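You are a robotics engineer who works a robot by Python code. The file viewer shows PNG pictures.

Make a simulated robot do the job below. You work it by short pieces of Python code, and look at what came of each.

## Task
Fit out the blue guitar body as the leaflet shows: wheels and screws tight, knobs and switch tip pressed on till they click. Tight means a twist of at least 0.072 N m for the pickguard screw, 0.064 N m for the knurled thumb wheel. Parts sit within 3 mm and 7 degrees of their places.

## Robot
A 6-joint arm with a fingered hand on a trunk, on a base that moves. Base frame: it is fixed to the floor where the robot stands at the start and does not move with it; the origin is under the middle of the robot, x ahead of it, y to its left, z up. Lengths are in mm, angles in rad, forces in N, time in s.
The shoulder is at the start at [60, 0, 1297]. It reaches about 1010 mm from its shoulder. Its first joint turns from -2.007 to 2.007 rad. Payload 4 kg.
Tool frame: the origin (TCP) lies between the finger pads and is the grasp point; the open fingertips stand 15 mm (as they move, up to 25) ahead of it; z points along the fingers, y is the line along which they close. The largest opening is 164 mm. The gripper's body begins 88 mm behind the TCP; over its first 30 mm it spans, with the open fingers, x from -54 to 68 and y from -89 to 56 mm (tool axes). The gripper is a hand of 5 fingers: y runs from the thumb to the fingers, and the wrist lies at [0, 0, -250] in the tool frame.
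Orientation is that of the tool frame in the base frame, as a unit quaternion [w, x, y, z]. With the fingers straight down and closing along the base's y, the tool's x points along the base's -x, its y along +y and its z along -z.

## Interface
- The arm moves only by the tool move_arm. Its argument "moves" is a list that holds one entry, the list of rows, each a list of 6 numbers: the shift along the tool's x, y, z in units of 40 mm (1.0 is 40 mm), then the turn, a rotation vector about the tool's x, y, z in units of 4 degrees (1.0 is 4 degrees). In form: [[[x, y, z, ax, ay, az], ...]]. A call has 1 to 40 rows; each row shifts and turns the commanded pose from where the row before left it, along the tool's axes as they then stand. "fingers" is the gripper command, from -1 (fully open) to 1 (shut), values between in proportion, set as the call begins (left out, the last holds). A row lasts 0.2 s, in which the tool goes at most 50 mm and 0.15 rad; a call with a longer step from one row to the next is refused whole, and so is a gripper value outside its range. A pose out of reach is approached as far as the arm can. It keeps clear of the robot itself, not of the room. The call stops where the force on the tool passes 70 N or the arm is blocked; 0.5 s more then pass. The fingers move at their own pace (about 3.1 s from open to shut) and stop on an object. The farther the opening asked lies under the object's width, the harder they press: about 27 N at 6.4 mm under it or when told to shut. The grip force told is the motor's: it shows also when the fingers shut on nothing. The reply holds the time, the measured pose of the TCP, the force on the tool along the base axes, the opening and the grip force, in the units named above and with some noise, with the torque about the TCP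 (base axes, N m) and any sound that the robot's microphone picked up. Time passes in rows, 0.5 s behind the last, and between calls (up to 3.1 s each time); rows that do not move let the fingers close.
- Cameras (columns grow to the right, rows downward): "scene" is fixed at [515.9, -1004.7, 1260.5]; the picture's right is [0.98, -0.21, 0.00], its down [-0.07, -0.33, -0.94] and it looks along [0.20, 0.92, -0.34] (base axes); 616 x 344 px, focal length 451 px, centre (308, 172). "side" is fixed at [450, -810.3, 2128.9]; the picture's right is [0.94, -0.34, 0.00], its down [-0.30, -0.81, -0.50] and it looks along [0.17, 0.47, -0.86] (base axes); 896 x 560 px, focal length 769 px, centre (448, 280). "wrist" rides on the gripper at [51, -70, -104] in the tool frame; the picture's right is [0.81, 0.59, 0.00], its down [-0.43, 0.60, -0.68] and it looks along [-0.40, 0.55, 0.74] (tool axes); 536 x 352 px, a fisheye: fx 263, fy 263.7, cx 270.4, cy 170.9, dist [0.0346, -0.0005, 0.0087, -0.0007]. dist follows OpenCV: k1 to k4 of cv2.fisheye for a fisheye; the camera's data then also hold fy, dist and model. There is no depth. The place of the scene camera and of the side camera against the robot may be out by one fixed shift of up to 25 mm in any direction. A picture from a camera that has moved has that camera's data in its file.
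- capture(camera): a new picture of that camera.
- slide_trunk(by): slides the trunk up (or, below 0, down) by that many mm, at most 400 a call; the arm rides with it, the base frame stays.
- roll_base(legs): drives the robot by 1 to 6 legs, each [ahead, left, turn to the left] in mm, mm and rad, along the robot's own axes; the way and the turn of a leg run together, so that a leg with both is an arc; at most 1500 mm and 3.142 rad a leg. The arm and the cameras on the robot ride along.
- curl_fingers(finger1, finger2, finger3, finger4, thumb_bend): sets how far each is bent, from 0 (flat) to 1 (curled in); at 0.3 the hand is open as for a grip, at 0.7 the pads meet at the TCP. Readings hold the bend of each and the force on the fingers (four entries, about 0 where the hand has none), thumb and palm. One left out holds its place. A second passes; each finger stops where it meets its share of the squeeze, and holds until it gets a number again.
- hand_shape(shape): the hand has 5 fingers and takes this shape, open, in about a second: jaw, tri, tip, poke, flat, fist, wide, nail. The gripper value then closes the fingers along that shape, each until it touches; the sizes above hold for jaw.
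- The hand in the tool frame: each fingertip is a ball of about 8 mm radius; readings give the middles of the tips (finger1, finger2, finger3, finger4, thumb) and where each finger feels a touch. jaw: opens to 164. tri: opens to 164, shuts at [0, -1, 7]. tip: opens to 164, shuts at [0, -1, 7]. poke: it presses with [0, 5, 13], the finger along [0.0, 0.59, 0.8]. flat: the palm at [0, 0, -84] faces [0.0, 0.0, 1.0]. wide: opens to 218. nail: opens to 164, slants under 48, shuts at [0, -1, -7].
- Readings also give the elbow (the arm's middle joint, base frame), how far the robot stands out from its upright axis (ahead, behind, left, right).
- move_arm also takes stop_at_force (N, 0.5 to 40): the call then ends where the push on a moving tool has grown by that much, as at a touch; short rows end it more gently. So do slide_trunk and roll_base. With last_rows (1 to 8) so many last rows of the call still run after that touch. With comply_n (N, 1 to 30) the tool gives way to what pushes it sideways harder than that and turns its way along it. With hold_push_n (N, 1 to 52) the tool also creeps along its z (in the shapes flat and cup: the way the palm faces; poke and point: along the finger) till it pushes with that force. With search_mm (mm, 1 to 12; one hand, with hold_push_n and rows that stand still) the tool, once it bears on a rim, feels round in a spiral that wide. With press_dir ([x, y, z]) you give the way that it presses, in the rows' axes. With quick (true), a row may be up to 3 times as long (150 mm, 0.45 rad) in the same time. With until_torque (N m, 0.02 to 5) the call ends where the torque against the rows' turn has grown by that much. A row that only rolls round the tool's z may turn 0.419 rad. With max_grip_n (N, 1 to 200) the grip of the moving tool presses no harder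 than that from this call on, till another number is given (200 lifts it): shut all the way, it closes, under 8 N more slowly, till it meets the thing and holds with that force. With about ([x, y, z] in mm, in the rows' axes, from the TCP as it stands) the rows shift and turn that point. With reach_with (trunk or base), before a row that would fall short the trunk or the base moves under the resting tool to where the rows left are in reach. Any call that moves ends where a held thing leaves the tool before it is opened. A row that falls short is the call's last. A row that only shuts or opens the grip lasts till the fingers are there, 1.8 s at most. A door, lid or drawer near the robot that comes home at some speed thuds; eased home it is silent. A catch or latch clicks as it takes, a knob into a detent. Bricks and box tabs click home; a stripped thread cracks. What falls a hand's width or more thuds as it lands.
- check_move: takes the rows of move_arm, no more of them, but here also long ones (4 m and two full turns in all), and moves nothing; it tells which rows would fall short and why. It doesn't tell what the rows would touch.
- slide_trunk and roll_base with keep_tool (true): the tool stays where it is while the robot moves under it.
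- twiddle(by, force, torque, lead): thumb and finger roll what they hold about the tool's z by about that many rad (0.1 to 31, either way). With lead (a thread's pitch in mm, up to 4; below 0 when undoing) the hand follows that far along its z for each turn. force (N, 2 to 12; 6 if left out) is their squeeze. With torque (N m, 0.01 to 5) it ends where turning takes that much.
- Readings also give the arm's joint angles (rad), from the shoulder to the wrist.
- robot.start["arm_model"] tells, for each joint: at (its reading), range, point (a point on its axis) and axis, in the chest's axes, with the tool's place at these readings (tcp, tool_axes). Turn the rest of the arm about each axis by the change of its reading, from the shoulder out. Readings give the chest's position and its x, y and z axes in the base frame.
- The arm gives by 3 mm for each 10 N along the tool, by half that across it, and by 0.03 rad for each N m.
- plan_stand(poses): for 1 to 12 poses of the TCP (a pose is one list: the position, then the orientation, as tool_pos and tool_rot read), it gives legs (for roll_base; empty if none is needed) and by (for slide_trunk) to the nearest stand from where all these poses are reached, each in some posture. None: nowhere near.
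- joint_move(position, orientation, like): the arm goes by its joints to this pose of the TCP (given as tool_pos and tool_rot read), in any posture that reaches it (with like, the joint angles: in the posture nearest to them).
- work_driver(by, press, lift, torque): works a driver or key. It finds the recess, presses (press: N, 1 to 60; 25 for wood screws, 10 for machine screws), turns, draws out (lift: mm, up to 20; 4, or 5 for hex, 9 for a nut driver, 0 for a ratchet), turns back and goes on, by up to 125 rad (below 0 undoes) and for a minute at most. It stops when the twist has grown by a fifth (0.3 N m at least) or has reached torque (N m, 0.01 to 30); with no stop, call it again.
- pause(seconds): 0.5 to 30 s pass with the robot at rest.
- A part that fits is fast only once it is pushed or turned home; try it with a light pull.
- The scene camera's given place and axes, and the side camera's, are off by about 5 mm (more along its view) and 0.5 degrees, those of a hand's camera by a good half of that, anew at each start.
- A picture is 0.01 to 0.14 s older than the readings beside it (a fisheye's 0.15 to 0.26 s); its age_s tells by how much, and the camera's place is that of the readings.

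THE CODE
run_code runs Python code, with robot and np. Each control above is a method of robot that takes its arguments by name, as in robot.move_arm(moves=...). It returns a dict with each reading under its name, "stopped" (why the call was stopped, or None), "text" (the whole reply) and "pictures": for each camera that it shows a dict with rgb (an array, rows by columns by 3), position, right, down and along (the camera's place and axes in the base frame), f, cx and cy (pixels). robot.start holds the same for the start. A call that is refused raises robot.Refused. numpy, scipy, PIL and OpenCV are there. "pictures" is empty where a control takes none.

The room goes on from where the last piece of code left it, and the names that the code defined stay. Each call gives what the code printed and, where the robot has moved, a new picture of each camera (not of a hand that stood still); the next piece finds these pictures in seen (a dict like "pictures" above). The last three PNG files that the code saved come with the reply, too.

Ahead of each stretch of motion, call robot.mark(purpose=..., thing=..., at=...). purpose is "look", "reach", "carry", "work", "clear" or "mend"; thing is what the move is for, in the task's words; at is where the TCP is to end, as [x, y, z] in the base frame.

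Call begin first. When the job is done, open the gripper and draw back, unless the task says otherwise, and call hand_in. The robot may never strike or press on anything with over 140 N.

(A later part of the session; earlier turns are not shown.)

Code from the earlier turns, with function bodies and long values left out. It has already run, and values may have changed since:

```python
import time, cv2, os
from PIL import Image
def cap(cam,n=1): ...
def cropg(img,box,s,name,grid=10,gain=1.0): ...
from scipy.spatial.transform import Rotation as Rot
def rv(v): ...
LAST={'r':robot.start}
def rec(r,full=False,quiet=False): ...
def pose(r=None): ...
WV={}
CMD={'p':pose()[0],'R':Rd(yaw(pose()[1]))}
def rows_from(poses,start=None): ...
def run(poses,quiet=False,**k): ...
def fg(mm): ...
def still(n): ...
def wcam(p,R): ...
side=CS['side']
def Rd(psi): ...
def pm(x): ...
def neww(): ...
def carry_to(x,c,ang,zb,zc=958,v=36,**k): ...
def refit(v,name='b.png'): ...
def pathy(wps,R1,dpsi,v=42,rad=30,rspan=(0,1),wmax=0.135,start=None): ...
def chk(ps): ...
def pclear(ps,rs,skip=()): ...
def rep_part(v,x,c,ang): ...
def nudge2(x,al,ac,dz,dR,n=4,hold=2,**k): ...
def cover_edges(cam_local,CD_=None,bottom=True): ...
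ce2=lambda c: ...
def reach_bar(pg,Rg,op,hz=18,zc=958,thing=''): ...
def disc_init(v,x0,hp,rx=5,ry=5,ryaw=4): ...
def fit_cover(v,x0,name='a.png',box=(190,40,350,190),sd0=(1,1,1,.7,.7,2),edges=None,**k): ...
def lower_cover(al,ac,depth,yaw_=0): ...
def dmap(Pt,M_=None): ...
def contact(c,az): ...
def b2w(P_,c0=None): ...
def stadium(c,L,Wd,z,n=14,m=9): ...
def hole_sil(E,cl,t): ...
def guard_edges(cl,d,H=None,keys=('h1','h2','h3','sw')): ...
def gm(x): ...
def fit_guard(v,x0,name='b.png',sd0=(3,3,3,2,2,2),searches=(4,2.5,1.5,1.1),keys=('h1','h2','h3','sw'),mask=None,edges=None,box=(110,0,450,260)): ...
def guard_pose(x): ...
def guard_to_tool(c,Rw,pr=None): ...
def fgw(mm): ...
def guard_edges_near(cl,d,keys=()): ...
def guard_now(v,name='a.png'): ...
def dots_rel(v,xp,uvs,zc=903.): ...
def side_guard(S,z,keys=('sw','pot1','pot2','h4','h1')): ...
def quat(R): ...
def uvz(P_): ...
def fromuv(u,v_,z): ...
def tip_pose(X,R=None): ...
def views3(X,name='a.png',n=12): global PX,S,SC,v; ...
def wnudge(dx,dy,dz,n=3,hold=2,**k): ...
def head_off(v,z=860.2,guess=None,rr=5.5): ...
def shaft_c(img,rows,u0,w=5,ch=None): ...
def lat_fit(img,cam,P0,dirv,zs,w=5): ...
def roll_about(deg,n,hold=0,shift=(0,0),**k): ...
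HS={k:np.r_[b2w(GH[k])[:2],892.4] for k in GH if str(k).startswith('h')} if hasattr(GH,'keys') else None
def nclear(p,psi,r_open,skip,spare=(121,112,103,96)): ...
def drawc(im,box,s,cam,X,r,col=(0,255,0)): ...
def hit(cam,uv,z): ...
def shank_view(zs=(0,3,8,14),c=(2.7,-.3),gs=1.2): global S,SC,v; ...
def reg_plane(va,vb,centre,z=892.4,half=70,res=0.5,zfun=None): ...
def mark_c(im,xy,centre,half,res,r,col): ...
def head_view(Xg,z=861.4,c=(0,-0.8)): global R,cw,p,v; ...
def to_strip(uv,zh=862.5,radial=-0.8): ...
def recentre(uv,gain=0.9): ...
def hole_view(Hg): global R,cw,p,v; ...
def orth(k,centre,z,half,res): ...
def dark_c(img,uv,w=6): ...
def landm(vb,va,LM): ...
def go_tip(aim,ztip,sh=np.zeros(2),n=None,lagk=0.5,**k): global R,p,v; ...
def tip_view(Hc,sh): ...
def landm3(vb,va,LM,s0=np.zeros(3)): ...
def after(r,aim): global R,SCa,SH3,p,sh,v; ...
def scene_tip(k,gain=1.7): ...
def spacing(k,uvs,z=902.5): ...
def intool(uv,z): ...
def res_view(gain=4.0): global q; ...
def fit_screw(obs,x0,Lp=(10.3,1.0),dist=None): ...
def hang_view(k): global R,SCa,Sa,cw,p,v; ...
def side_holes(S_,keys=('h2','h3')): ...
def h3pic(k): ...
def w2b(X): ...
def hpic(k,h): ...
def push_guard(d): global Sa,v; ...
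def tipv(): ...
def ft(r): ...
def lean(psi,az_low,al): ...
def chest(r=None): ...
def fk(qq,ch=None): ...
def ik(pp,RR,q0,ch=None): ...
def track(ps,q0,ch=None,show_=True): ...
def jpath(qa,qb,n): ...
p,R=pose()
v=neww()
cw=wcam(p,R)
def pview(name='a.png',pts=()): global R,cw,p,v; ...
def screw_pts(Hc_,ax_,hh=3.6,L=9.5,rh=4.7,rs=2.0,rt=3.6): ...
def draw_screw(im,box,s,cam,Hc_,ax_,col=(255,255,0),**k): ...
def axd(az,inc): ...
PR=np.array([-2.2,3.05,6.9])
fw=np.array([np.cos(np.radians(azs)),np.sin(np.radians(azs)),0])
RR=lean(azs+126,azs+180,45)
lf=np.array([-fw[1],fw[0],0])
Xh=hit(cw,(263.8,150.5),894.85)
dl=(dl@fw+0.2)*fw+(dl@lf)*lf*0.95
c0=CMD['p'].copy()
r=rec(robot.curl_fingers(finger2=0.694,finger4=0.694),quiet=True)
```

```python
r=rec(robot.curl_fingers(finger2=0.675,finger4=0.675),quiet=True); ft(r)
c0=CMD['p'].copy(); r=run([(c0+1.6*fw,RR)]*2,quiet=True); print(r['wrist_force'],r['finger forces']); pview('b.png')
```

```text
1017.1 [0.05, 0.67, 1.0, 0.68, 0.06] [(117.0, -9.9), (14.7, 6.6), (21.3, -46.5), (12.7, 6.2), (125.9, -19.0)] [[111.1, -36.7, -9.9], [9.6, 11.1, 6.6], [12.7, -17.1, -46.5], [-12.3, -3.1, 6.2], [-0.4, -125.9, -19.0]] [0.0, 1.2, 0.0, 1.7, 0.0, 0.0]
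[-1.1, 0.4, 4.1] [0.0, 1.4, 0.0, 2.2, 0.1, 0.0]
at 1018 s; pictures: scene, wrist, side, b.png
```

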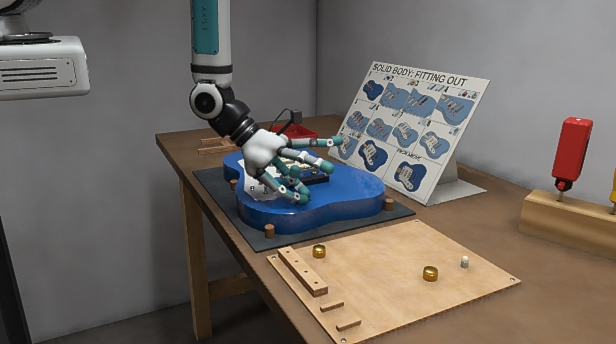

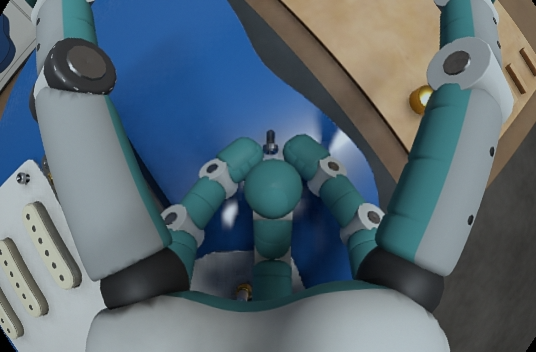

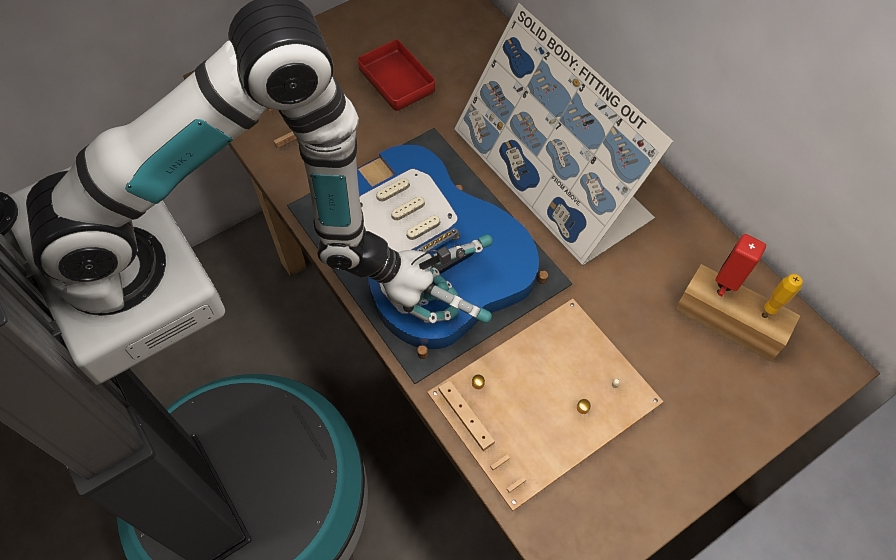

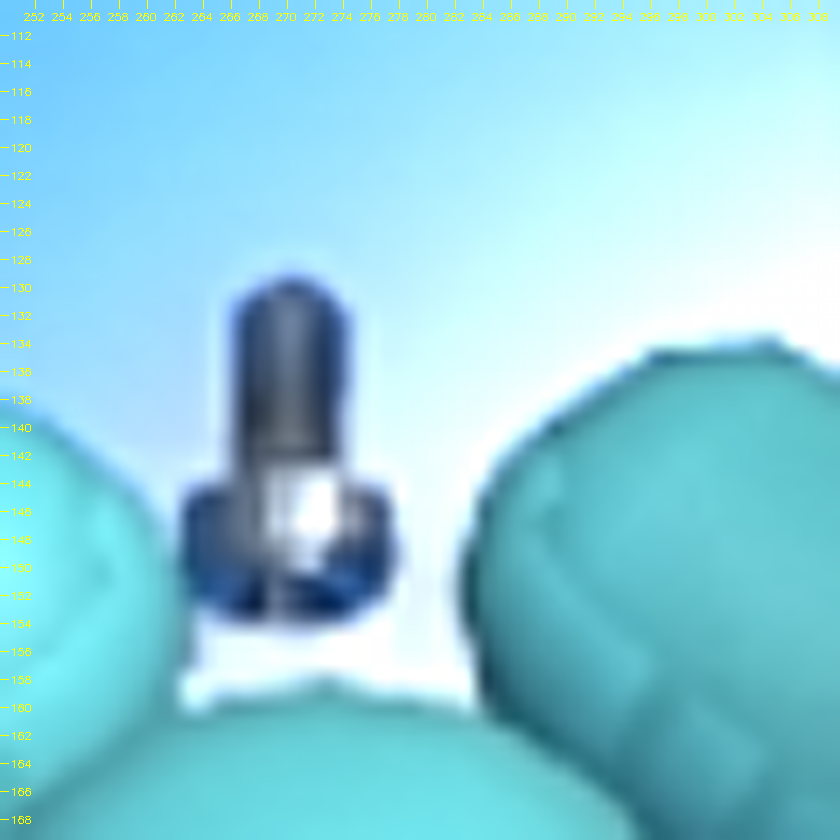

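```python
r=rec(robot.curl_fingers(finger2=0.672,finger4=0.668),quiet=True); ft(r)
c0=CMD['p'].copy(); r=run([(c0+f*fw+[0,0,z],RR) for f,z in ((0,1.5),(1.0,2.2),(1.8,2.0),(1.8,1.0),(1.8,0.4),(1.8,0.4))],quiet=True); print(r['wrist_force'],r['finger forces']); ft(r); pview('b.png')
```

```text
1018.5 [0.05, 0.69, 1.0, 0.67, 0.06] [(117.0, -9.9), (12.3, 5.3), (21.3, -46.5), (15.2, 4.2), (125.9, -19.0)] [[111.1, -36.7, -9.9], [5.4, 11.1, 5.3], [12.7, -17.1, -46.5], [-14.5, -4.6, 4.2], [-0.4, -125.9, -19.0]] [0.0, 1.4, 0.0, 2.1, 0.0, 0.0]
[0.7, -0.1, 0.1] [0.0, 0.0, 0.0, 0.3, 0.1, 0.1]
1019.9 [0.05, 0.67, 1.0, 0.66, 0.06] [(117.0, -9.9), (14.3, 8.1), (21.3, -46.5), (15.7, 5.5), (125.9, -19.0)] [[111.1, -36.7, -9.9], [9.5, 10.7, 8.1], [12.7, -17.1, -46.5], [-14.8, -5.1, 5.5], [-0.4, -125.9, -19.0]] [0.0, 0.0, 0.0, 0.3, 0.1, 0.1]
at 1020 s; pictures: scene, wrist, side, b.png
```

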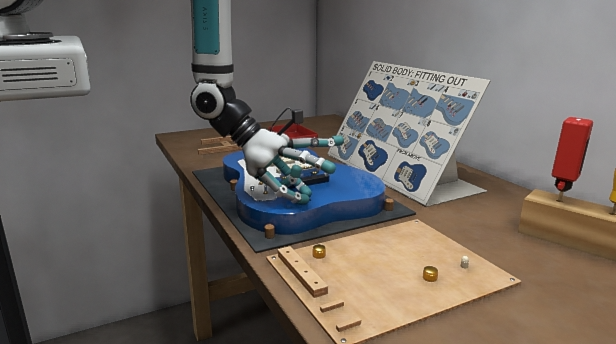

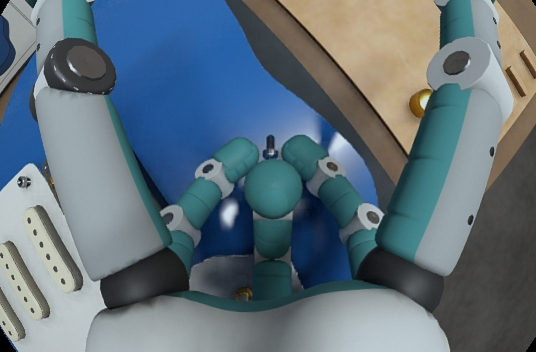

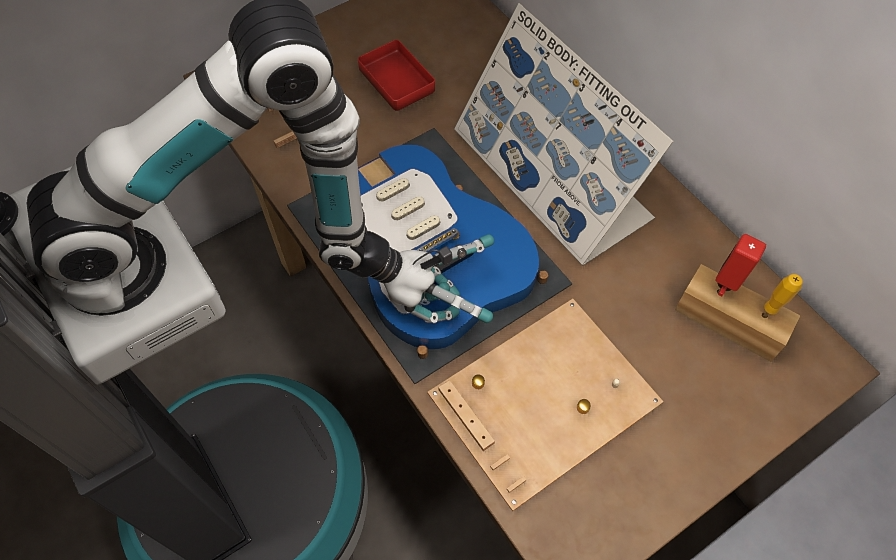

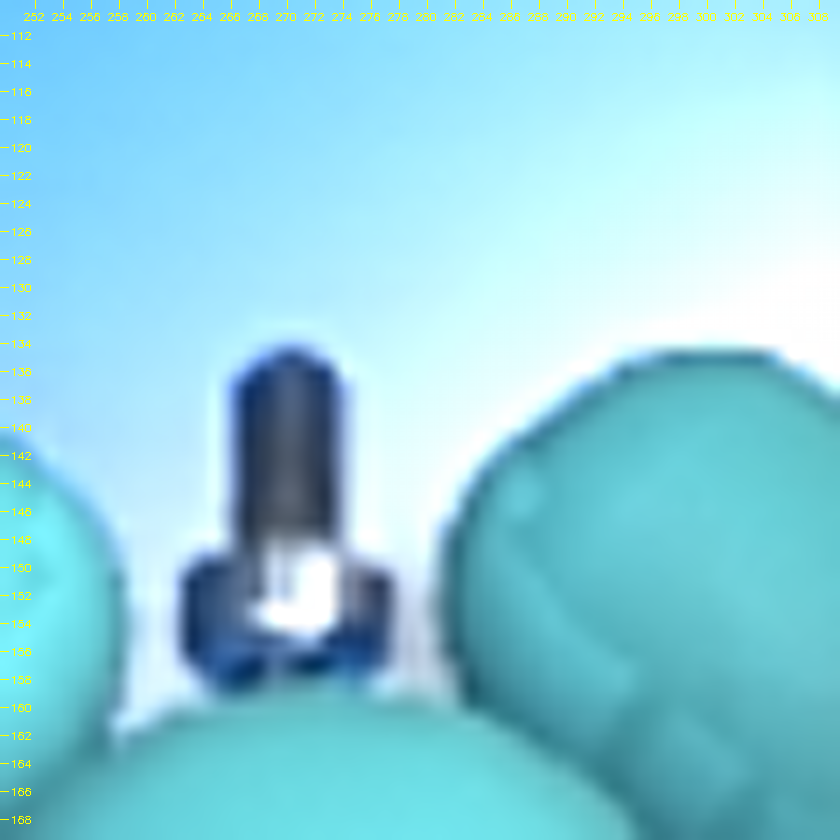

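```python
c0=CMD['p'].copy(); r=run([(c0+[0,0,-z],RR) for z in (0.6,1.2,1.2)],quiet=True); print(r['wrist_force'],r['finger forces'])
r=rec(robot.curl_fingers(finger2=0.696,finger4=0.696),quiet=True); ft(r); print(r.get('touch'),r['mean force'])
pview(); print([np.round(p+R@np.array(r['fingertips'][i]),1) for i in (1,3)])
```

```text
[-0.4, 0.7, 2.1] [0.0, 0.0, 0.1, 1.3, 0.0, 0.1]
1022.2 [0.05, 0.69, 1.0, 0.69, 0.06] [(117.0, -9.9), (11.0, 5.9), (21.3, -46.5), (9.3, 7.5), (125.9, -19.0)] [[111.1, -36.7, -9.9], [6.2, 9.1, 5.9], [12.7, -17.1, -46.5], [-8.8, -3.0, 7.5], [-0.4, -125.9, -19.0]] [0.0, 1.5, 0.0, 1.9, 0.0, 0.0]
[None, [-0.7, 6.6, 9.0], None, [-6.0, 2.7, 9.1], None] [-0.09, 0.13, 1.44]
[array([ 680.6, -213.7,  901.1]), array([ 689.9, -196.7,  900.6])]
at 1022 s; pictures: scene, wrist, side, a.png
```

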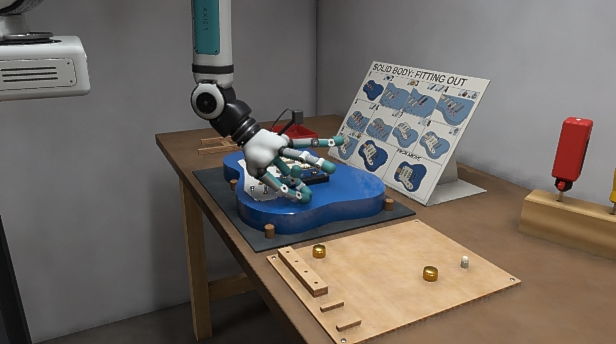

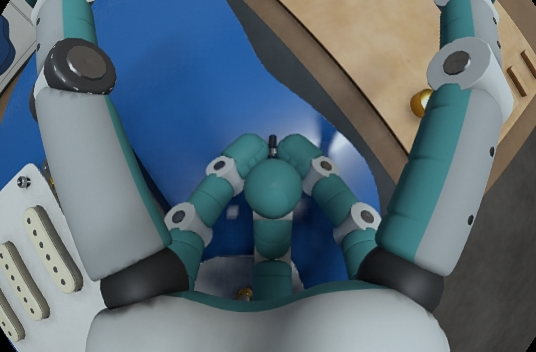

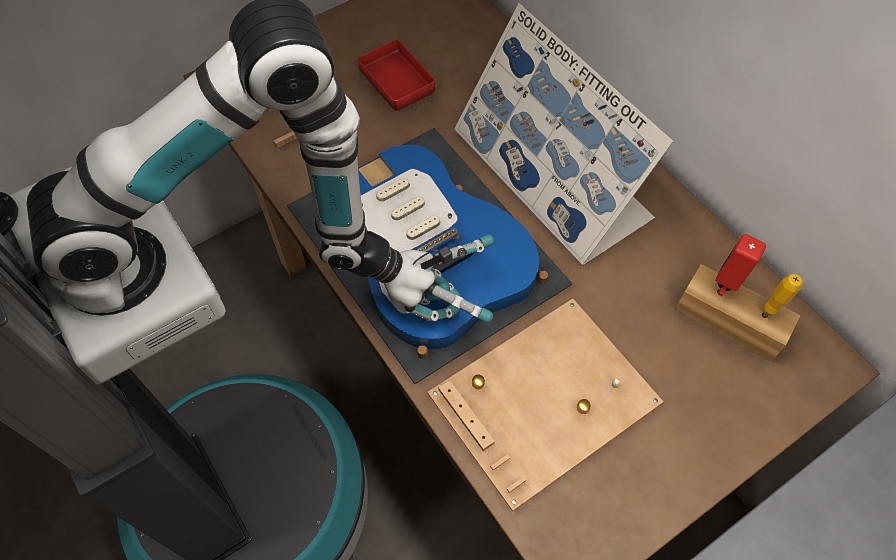

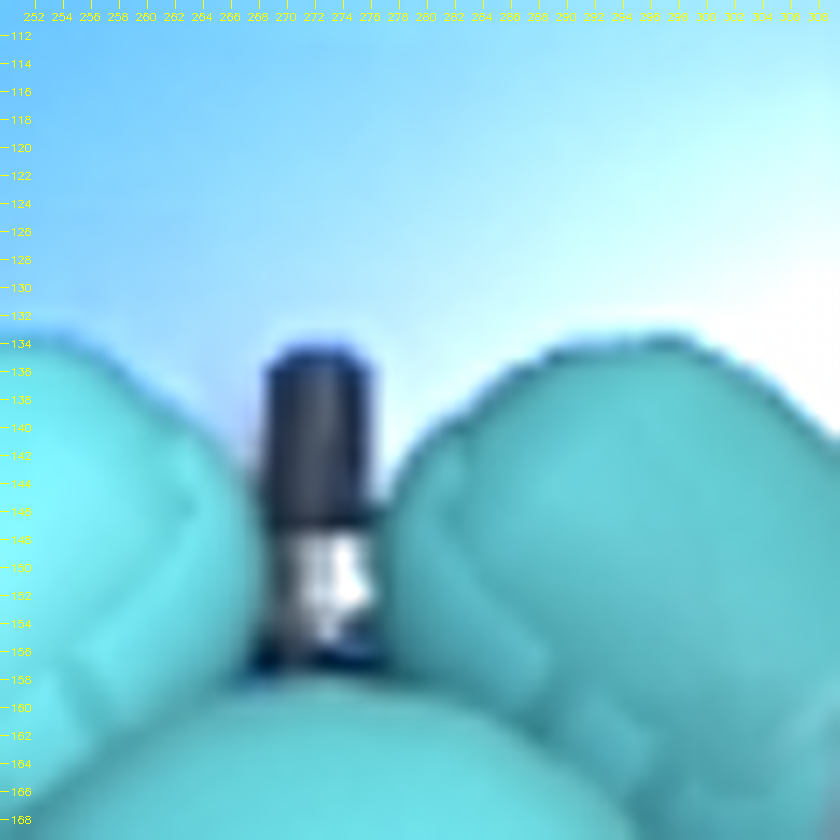

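```python
c0=CMD['p'].copy()
r=run([(c0+[0,0,z],RR) for z in (1.5,3.5,5.5,7,7,7)]); ft(r); print(r.get('touch')); pview()
```

```text
{'t': 1023.0, 'tool_pos': [682.1, -204.1, 907.5], 'tool_rot': [-0.1, 0.724, -0.574, 0.369], 'wrist_force': [-0.7, -0.3, 0.9], 'wrist_torque': [-0.01, 0.01, 0.02], 'finger_gap': 128.1, 'finger_force': 0.5, 'stopped': 'stopped in row 2: the held thing left the tool; the commanded pose is now the measured one'}
   >> ['touch: [-, [0.7, 7.1, 9.7], -, [-6.1, 3.3, 10.2], -]', "joints allow a turn about the tool's z of: [0.349, -5.411]", 'stopped in row 2: the held thing left the tool; the commanded pose is now the measured one']
   err [0. 0. 0.] [-0.26  0.16  0.06] tips [[111.1, -36.7, -9.9], [8.4, 9.7, 8.4], [12.7, -17.1, -46.5], [-8.8, -3.0, 7.5], [-0.4, -125.9, -19.0]] ff [0.0, 0.5, 0.0, 0.3, 0.0, 0.0]
1023.0 [0.05, 0.68, 1.0, 0.69, 0.06] [(117.0, -9.9), (12.8, 8.4), (21.3, -46.5), (9.3, 7.5), (125.9, -19.0)] [[111.1, -36.7, -9.9], [8.4, 9.7, 8.4], [12.7, -17.1, -46.5], [-8.8, -3.0, 7.5], [-0.4, -125.9, -19.0]] [0.0, 0.5, 0.0, 0.3, 0.0, 0.0]
[None, [0.7, 7.1, 9.7], None, [-6.1, 3.3, 10.2], None]
at 1023 s; pictures: scene, wrist, side, a.png
```

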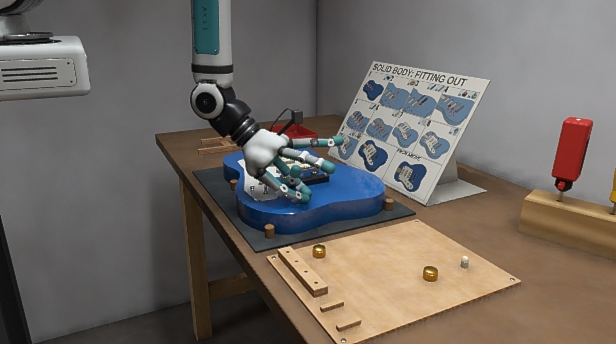

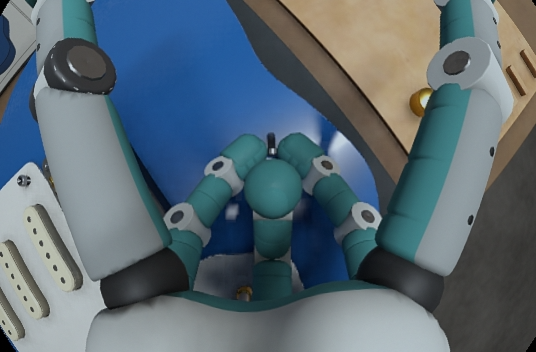

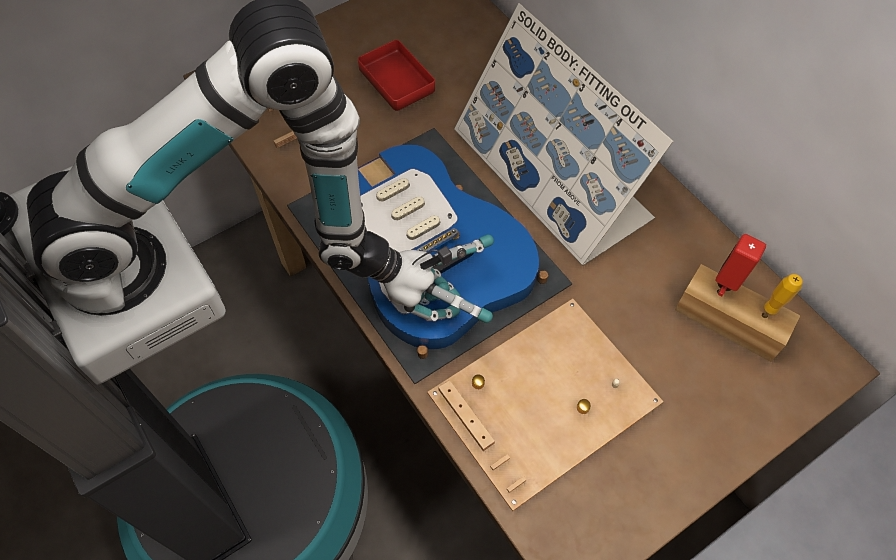

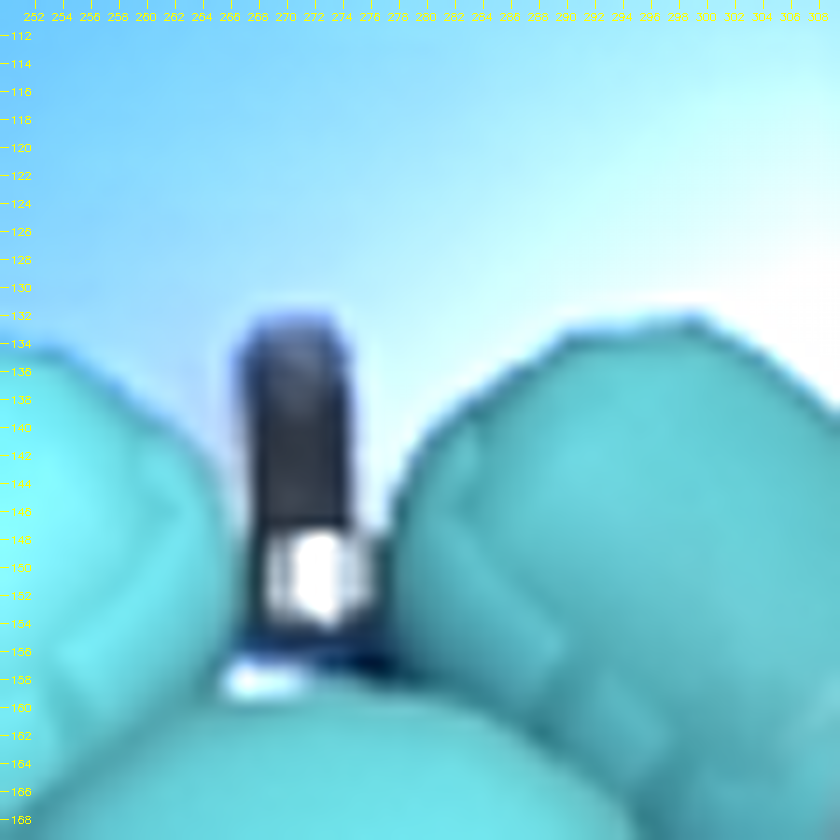

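```python
CMD['R']=RR; c0=CMD['p'].copy()
r=run([(c0+[0,0,z],RR) for z in (1.5,3.5,5.5,7,7,7)]); ft(r); print(r.get('touch')); pview()
```

```text
{'t': 1024.1, 'tool_pos': [681.8, -203.8, 909.9], 'tool_rot': [-0.1, 0.724, -0.574, 0.369], 'wrist_force': [-0.2, 0.9, 0.8], 'wrist_torque': [-0.01, -0.03, -0.03], 'finger_gap': 128.1, 'finger_force': 0.0, 'stopped': 'stopped in row 3: the held thing left the tool; the commanded pose is now the measured one'}
   >> ["joints allow a turn about the tool's z of: [0.349, -5.411]", 'stopped in row 3: the held thing left the tool; the commanded pose is now the measured one']
   err [0. 0. 0.] [-0.26  0.16  0.06] tips [[111.1, -36.7, -9.9], [5.8, 8.4, 7.0], [12.7, -17.1, -46.5], [-10.1, -3.3, 6.5], [-0.4, -125.9, -19.0]] ff [0.0, 0.1, 0.0, 0.2, 0.0, 0.1]
1024.1 [0.05, 0.69, 1.0, 0.69, 0.06] [(117.0, -9.9), (10.2, 7.0), (21.3, -46.5), (10.6, 6.5), (125.9, -19.0)] [[111.1, -36.7, -9.9], [5.8, 8.4, 7.0], [12.7, -17.1, -46.5], [-10.1, -3.3, 6.5], [-0.4, -125.9, -19.0]] [0.0, 0.1, 0.0, 0.2, 0.0, 0.1]
None
at 1024 s; pictures: scene, wrist, side, a.png
```

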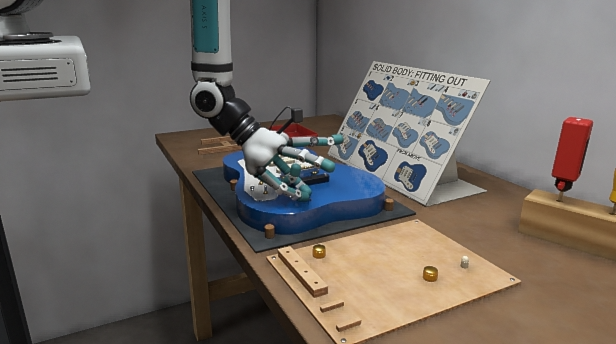

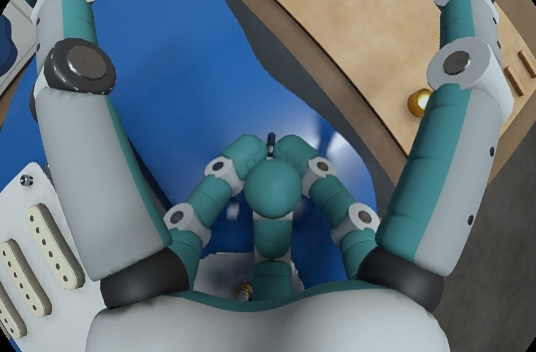

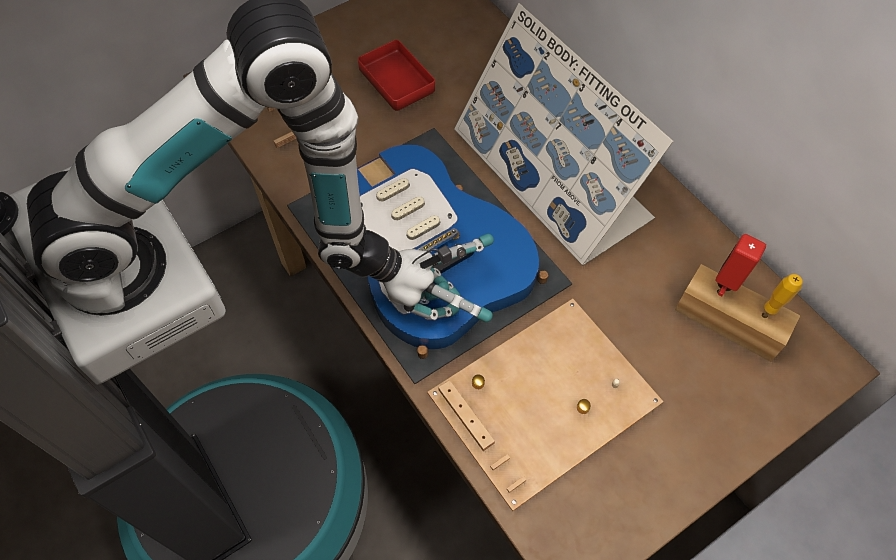

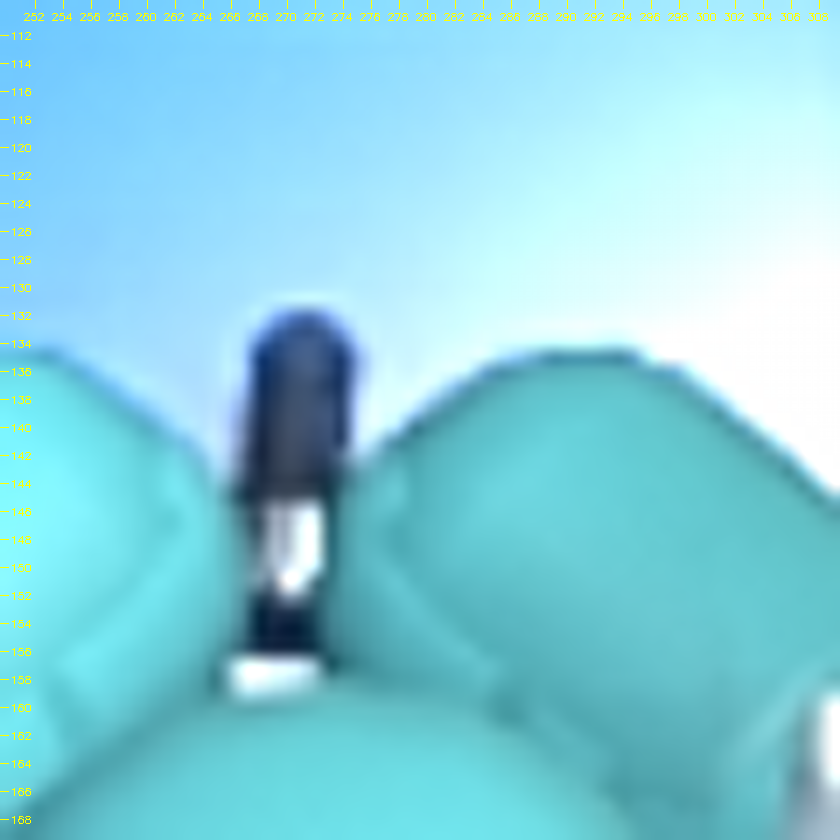

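```python
Xh=hit(cw,(270.0,150.3),894.85); Xt=hit(cw,(271.0,134.0),892.0); azs=np.degrees(np.arctan2(*(Xt-Xh)[1::-1])); print(Xh,azs)
PN=np.array([3.5,-1.15,-7.])
for dx,dy in ((0,0),(6,-3),(10,-4)):
  print(dx,dy)
  for psi in range(125,156,5):
    Rr=Rd(psi); pp=np.r_[Xh[:2]+[dx,dy]-(Rr@PN)[:2],891]
    print('  ',psi,nclear(pp,psi,18,('body',),spare=(119,112,104)))
S=cap('side',16)
im=cropg(S['f32'],(320,120,560,360),4,None,grid=20,gain=1.1)
for az in (-10,0,10,20,30,40,50,60,70):
    X=np.r_[HS['h2'][:2]+105*np.array([np.cos(np.radians(az)),np.sin(np.radians(az))]),850]
    for z in (850,890):
        X[2]=z; k=(side.proj(X)-[320,120]+.5)*4; cv2.circle(im,tuple(k.astype(int)),3,(255,0,0) if z==850 else (0,255,0),-1)
    cv2.putText(im,str(az),tuple(k.astype(int)+[5,0]),0,0.4,(255,255,0),1)
Image.fromarray(im).save('a.png')
```

```text
[ 685.48 -205.03  894.85] -26.526672053498526
0 0
   125 ((36.8, 'pot2p'), (-2.3, 'post1'))
   130 ((36.3, 'tailp'), (7.8, 'post1'))
   135 ((32.8, 'tailp'), (7.3, 'pot1p'))
   140 ((29.5, 'tailp'), (-2.6, 'pot1p'))
   145 ((26.5, 'tailp'), (-5.7, 'pot1p'))
   150 ((23.9, 'tailp'), (3.1, 'pot1p'))
   155 ((21.5, 'tailp'), (-0.2, 'sc4'))
6 -3
   125 ((41.3, 'pot2p'), (-6.0, 'post1'))
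   130 ((40.4, 'tailp'), (3.6, 'post1'))
   135 ((36.9, 'tailp'), (8.9, 'tailp'))
   140 ((33.5, 'tailp'), (3.7, 'pot1p'))
   145 ((30.5, 'tailp'), (-0.5, 'pot1p'))
   150 ((27.7, 'tailp'), (4.2, 'pot1p'))
   155 ((25.3, 'tailp'), (1.4, 'pot2p'))
10 -4
   125 ((43.6, 'pot2p'), (-6.3, 'post1'))
   130 ((42.3, 'tailp'), (0.2, 'tailp'))
   135 ((38.7, 'tailp'), (4.9, 'tailp'))
   140 ((35.3, 'tailp'), (7.9, 'pot1p'))
   145 ((32.2, 'tailp'), (2.9, 'pot1p'))
   150 ((29.4, 'tailp'), (5.4, 'pot1p'))
   155 ((27.0, 'tailp'), (2.0, 'pot2p'))
at 1024 s; pictures: a.png
```

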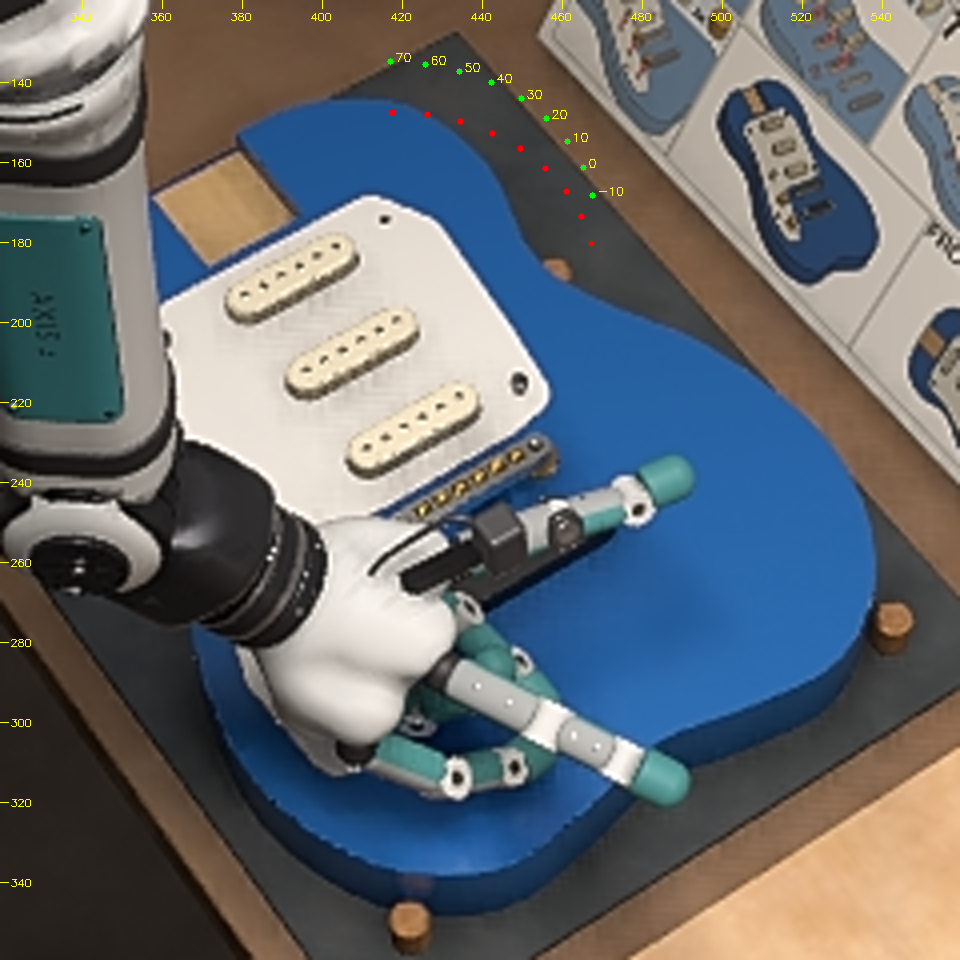

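```python
RN=Rd(azs-198+360); pN=np.r_[Xh[:2]-(RN@PN)[:2],891.]
robot.mark(purpose='mend',thing='pickguard screw',at=[float(x) for x in pN])
CMD['R']=RR; c0=CMD['p'].copy()
ps=[(c0+[0,0,z],RR) for z in (3,10,20,32)]
qa,_=ik(ps[-1][0],RR,np.array(LAST['r']['joint angles'])); qb,e=ik(pN+[0,0,62],RN,np.array([0.38,0.73,0,1.93,0,0.47,2.26])); print(qa,qb,e)
n=12; k=np.arange(n)+.5; sp=np.minimum(1,np.minimum((k+1)/2.0,(n-k)/2.5)); f=np.cumsum(sp)/sp.sum()
for fi in f:
    qq=qa+(qb-qa)*fi; a,b,_=fk(qq); zt=ps[3][0][2]+(pN[2]+62-ps[3][0][2])*min(1,fi*2)
    ps.append((np.r_[a[:2],max(a[2],zt)],b))
print(np.round([a for a,b in ps])); o=track(ps,np.array(LAST['r']['joint angles']),show_=False); print(np.round(o,2)[:,4:].T); chk(ps)
```

```text
[ 0.24  0.77  0.    2.35  0.42 -0.77  2.5 ] [0.38 0.71 0.   1.93 0.   0.5  2.21] 2.698392131321958e-07
[[ 682. -204.  913.]
 [ 682. -204.  920.]
 [ 682. -204.  930.]
 [ 682. -204.  942.]
 [ 687. -198.  943.]
 [ 693. -190.  946.]
 [ 697. -184.  948.]
 [ 700. -180.  950.]
 [ 701. -177.  952.]
 [ 700. -176.  953.]
 [ 699. -178.  953.]
 [ 696. -182.  953.]
 [ 692. -187.  953.]
 [ 687. -195.  953.]
 [ 683. -201.  953.]
 [ 682. -203.  953.]]
[[ 0.4   0.4   0.41  0.42  0.4   0.37  0.34  0.33  0.33  0.85  0.07  0.09  0.07  0.03  0.01  0.  ]
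 [-0.81 -0.8  -0.79 -0.77 -0.66 -0.52 -0.39 -0.26 -0.14 -0.02  0.1   0.21  0.32  0.42  0.48  0.5 ]
 [ 2.53  2.52  2.52  2.5   2.47  2.43  2.39  2.34  2.27  1.68  2.4   2.31  2.27  2.23  2.22  2.21]]
would fall short: row 11, 12, 13, 14, 15 (row 11: the arm can't take that pose from this posture; short by 2.0 mm and 0.087 rad; another posture of the arm reaches the last pose; with reach_with the robot looks for a place from which the rows are in reach)
fingertips at the last pose, as now bent (base frame): [[788.0, -255.0, 963.0], [682.0, -213.0, 946.0], [705.0, -200.0, 1000.0], [678.0, -194.0, 946.0], [772.0, -113.0, 972.0]]
at 1024 s; pictures: scene, wrist, side
```

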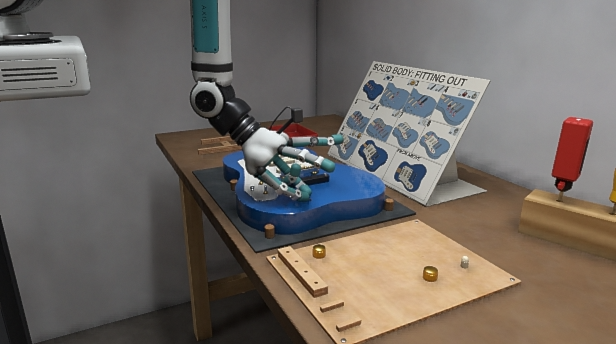

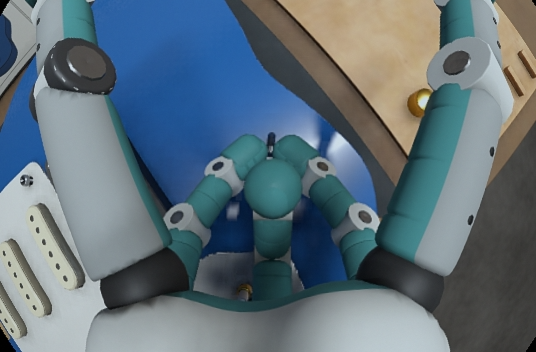

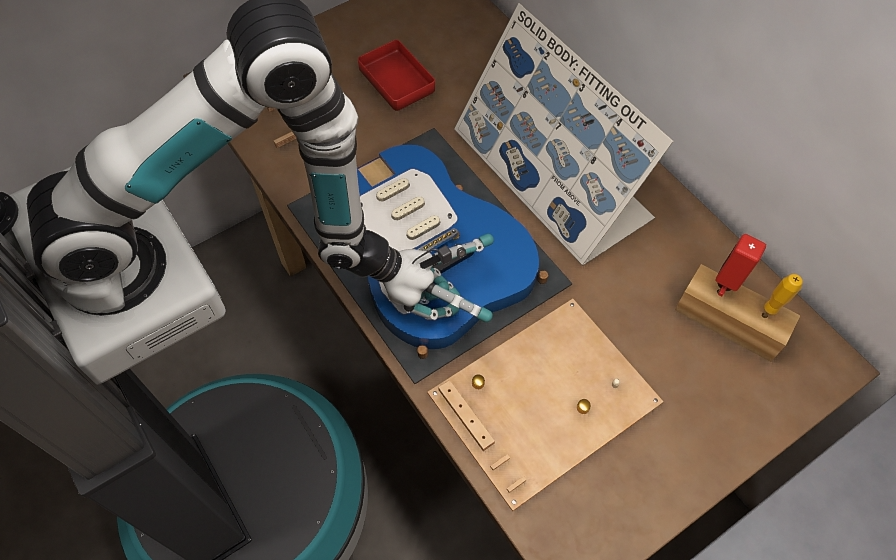

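```python
ps=[(c0+[0,0,z],RR) for z in (3,10,22,36)]
qa,_=ik(ps[-1][0],RR,np.array(LAST['r']['joint angles']))
n=13; k=np.arange(n)+.5; sp=np.minimum(1,np.minimum((k+1)/2.0,(n-k)/2.5)); f=np.cumsum(sp)/sp.sum()
for fi in f:
    qq=qa+(qb-qa)*fi; g=min(1,fi/0.45); qq[4]=qa[4]*(1-g); qq[0]=qa[0]+(qb[0]-qa[0])*g; qq[1]-=0.035*np.sin(np.pi*fi)
    ps.append(fk(qq)[:2])
print(np.round([a for a,b in ps])); print(np.abs(np.array(rows_from(ps))).max(0)); chk(ps)
```

```text
[[ 682. -204.  913.]
 [ 682. -204.  920.]
 [ 682. -204.  932.]
 [ 682. -204.  946.]
 [ 690. -199.  943.]
 [ 700. -195.  941.]
 [ 707. -194.  939.]
 [ 711. -197.  939.]
 [ 712. -203.  939.]
 [ 711. -207.  939.]
 [ 709. -207.  940.]
 [ 706. -207.  941.]
 [ 701. -206.  943.]
 [ 695. -205.  945.]
 [ 688. -204.  949.]
 [ 684. -204.  952.]
 [ 682. -204.  953.]]
[0.15 0.2  0.25 0.7  1.02 1.11]
every row is in reach
fingertips at the last pose, as now bent (base frame): [[788.0, -256.0, 963.0], [682.0, -213.0, 946.0], [705.0, -200.0, 1000.0], [678.0, -194.0, 946.0], [772.0, -113.0, 972.0]]
at 1024 s; pictures: scene, wrist, side
```

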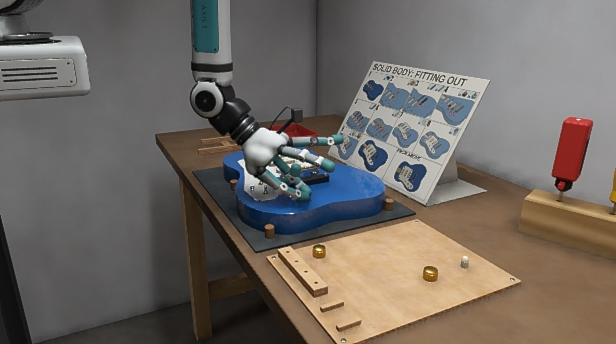

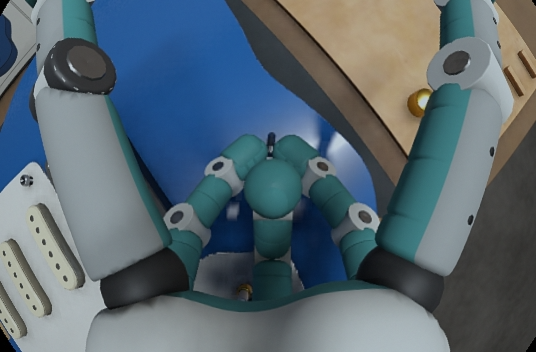

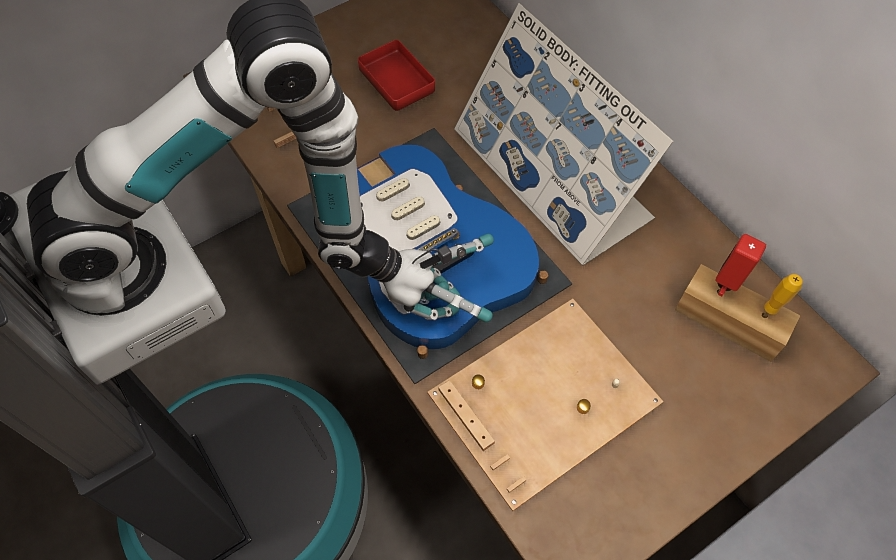

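```python
r=run(ps,max_grip_n=200); print(r['joint angles'])
assert not r['stopped']
rec(robot.hand_shape(shape='nail'),quiet=True)
zs_=[953,952,950,947,944,940,936,931,925,919,913,908,904,902,902,902]
r=run([(np.r_[pN[:2],z],RN) for z in zs_],fingers=fg(21)); ft(r)
pview(pts=(Xh,Xt,pose()[0]+pose()[1]@PN*[1,1,0]+[0,0,894.85-pose()[0][2]]))
```

```text
{'t': 1028.2, 'tool_pos': [682.4, -205.0, 952.8], 'tool_rot': [0.002, 0.926, -0.378, 0.001], 'wrist_force': [0.1, -1.2, 0.5], 'wrist_torque': [-0.02, -0.02, -0.02], 'finger_gap': 127.2, 'finger_force': 0.0, 'stopped': None}
   >> ["joints allow a turn about the tool's z of: [0.698, -5.236]"]
   err [ 0.24 -1.44 -0.2 ] [-0.22 -0.02  0.05] tips [[111.1, -36.7, -9.9], [5.8, 8.4, 7.0], [12.7, -17.1, -46.5], [-10.1, -3.3, 6.5], [0.5, -125.4, -17.0]] ff [0.1, 0.0, 0.0, 0.0, 0.0, 0.0]
[0.379, 0.707, 0.0, 1.934, -0.005, 0.499, 2.217]
{'t': 1032.6, 'tool_pos': [683.4, -203.3, 902.8], 'tool_rot': [0.002, 0.925, -0.379, 0.001], 'wrist_force': [0.0, -1.0, -0.4], 'wrist_torque': [0.0, -0.01, 0.04], 'finger_gap': 21.2, 'finger_force': 0.1, 'stopped': None}
   >> ['mean force: [-0.4, -0.15, -0.31]', "joints allow a turn about the tool's z of: [0.698, -5.236]"]
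   err [1.22 0.1  0.8 ] [-0.26 -0.02 -0.03] tips [[111.7, -36.1, -10.4], [11.2, 14.0, -7.9], [-11.7, 15.2, -8.0], [-108.1, -35.1, -5.9], [-0.8, -17.7, -8.6]] ff [0.0, 0.0, 0.0, 0.0, 0.1, 0.0]
1032.6 [0.0, 0.71, 0.71, 0.09, 0.59] [(117.4, -10.4), (17.9, -7.9), (19.2, -8.0), (113.7, -5.9), (17.7, -8.6)] [[111.7, -36.1, -10.4], [11.2, 14.0, -7.9], [-11.7, 15.2, -8.0], [-108.1, -35.1, -5.9], [-0.8, -17.7, -8.6]] [0.0, 0.0, 0.0, 0.0, 0.1, 0.0]
[274.3 142.5] [285.5 126.9] [274.4 140.7]
at 1033 s; pictures: scene, wrist, side, a.png
```

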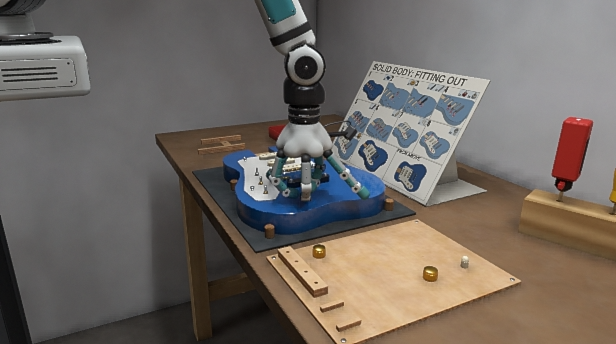

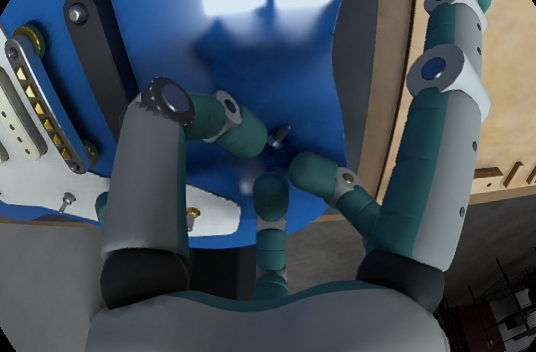

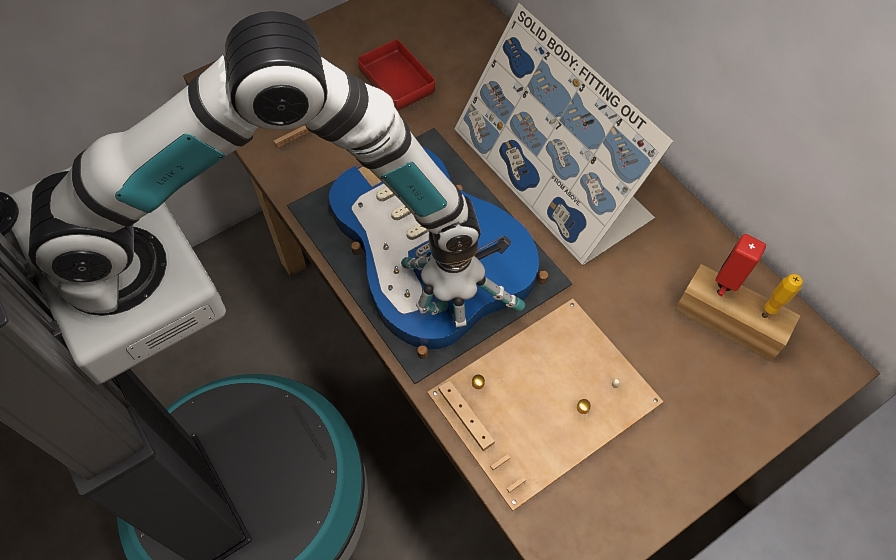

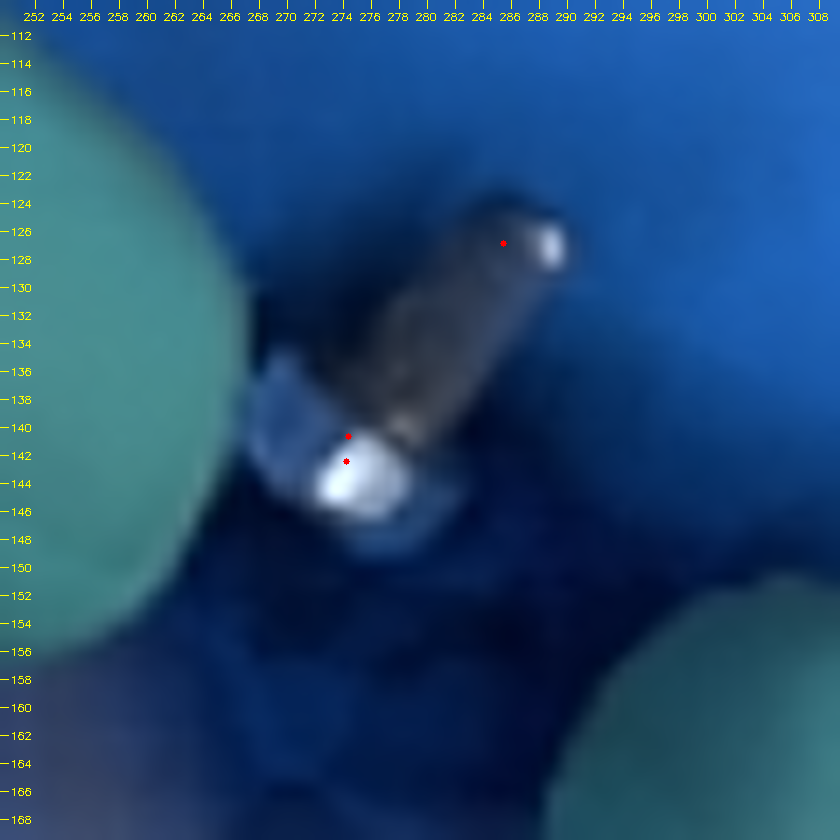

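```python
Xh=hit(cw,(274.8,142.3),894.8); HN=np.array([3.2,-1.1,-4.2]); print(R.T@(Xh-p))
RN2=lean(azs-198+360,-62.5,3.2); dl=Xh-(p+RN2@HN); dl[2]=0; print(dl)
c0=CMD['p'].copy(); w=Rot.from_matrix(RN2@RN.T).as_rotvec()
ps=[(c0+dl*0.85*min(1,f*1.6)+[0,0,-10.3*f],rv(w*min(1,f*1.6))@RN) for f in (.25,.55,.8,1)]
run(ps,quiet=True); r=run(still(3),hold_push_n=4); print(r.get('touch')); ft(r)
def nview(name='a.png',inc=16,H=None,az=None):
    global p,R,v,cw
    p,R=pose(); v=neww(); cw=wcam(p,R); box=(256,122,304,170); im=cropg(WV[v]['f32'],box,17,None,grid=2,gain=2.4); im0=im.copy()
    draw_screw(im,box,17,cw,p+R@(HN if H is None else H),R@np.array([.951*np.cos(np.radians(inc)),-.309*np.cos(np.radians(inc)),np.sin(np.radians(inc))]),L=8.6,hh=4.6,rh=4.5,rt=4.0)
    Image.fromarray(np.hstack([im,im0])).save(name)
nview()
```

```text
[ 2.95 -0.15  8.01]
[-0.95 -0.34  0.  ]
{'t': 1034.8, 'tool_pos': [682.4, -202.6, 889.4], 'tool_rot': [-0.014, 0.925, -0.378, -0.017], 'wrist_force': [-0.3, -0.9, 4.2], 'wrist_torque': [-0.08, -0.02, 0.02], 'finger_gap': 21.5, 'finger_force': 0.1, 'stopped': None}
   >> ['mean force: [-0.02, -0.72, 2.15]', 'touch: [-, [11.6, 14.6, -1.1], [-7.8, 14.1, 0.0], -, [3.2, -14.9, 0.2]]', "joints allow a turn about the tool's z of: [0.873, -5.061]"]
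   err [0. 0. 0.] [-0.61 -0.28  0.07] tips [[111.7, -36.1, -10.4], [11.2, 14.0, -7.9], [-11.7, 15.2, -8.0], [-108.1, -35.1, -5.9], [-0.8, -17.7, -8.6]] ff [0.0, 2.3, 0.6, 0.0, 0.6, 0.0]
[None, [11.6, 14.6, -1.1], [-7.8, 14.1, 0.0], None, [3.2, -14.9, 0.2]]
1034.8 [0.0, 0.71, 0.71, 0.09, 0.59] [(117.4, -10.4), (17.9, -7.9), (19.2, -8.0), (113.7, -5.9), (17.7, -8.6)] [[111.7, -36.1, -10.4], [11.2, 14.0, -7.9], [-11.7, 15.2, -8.0], [-108.1, -35.1, -5.9], [-0.8, -17.7, -8.6]] [0.0, 2.3, 0.6, 0.0, 0.6, 0.0]
at 1035 s; pictures: scene, wrist, side, a.png
```

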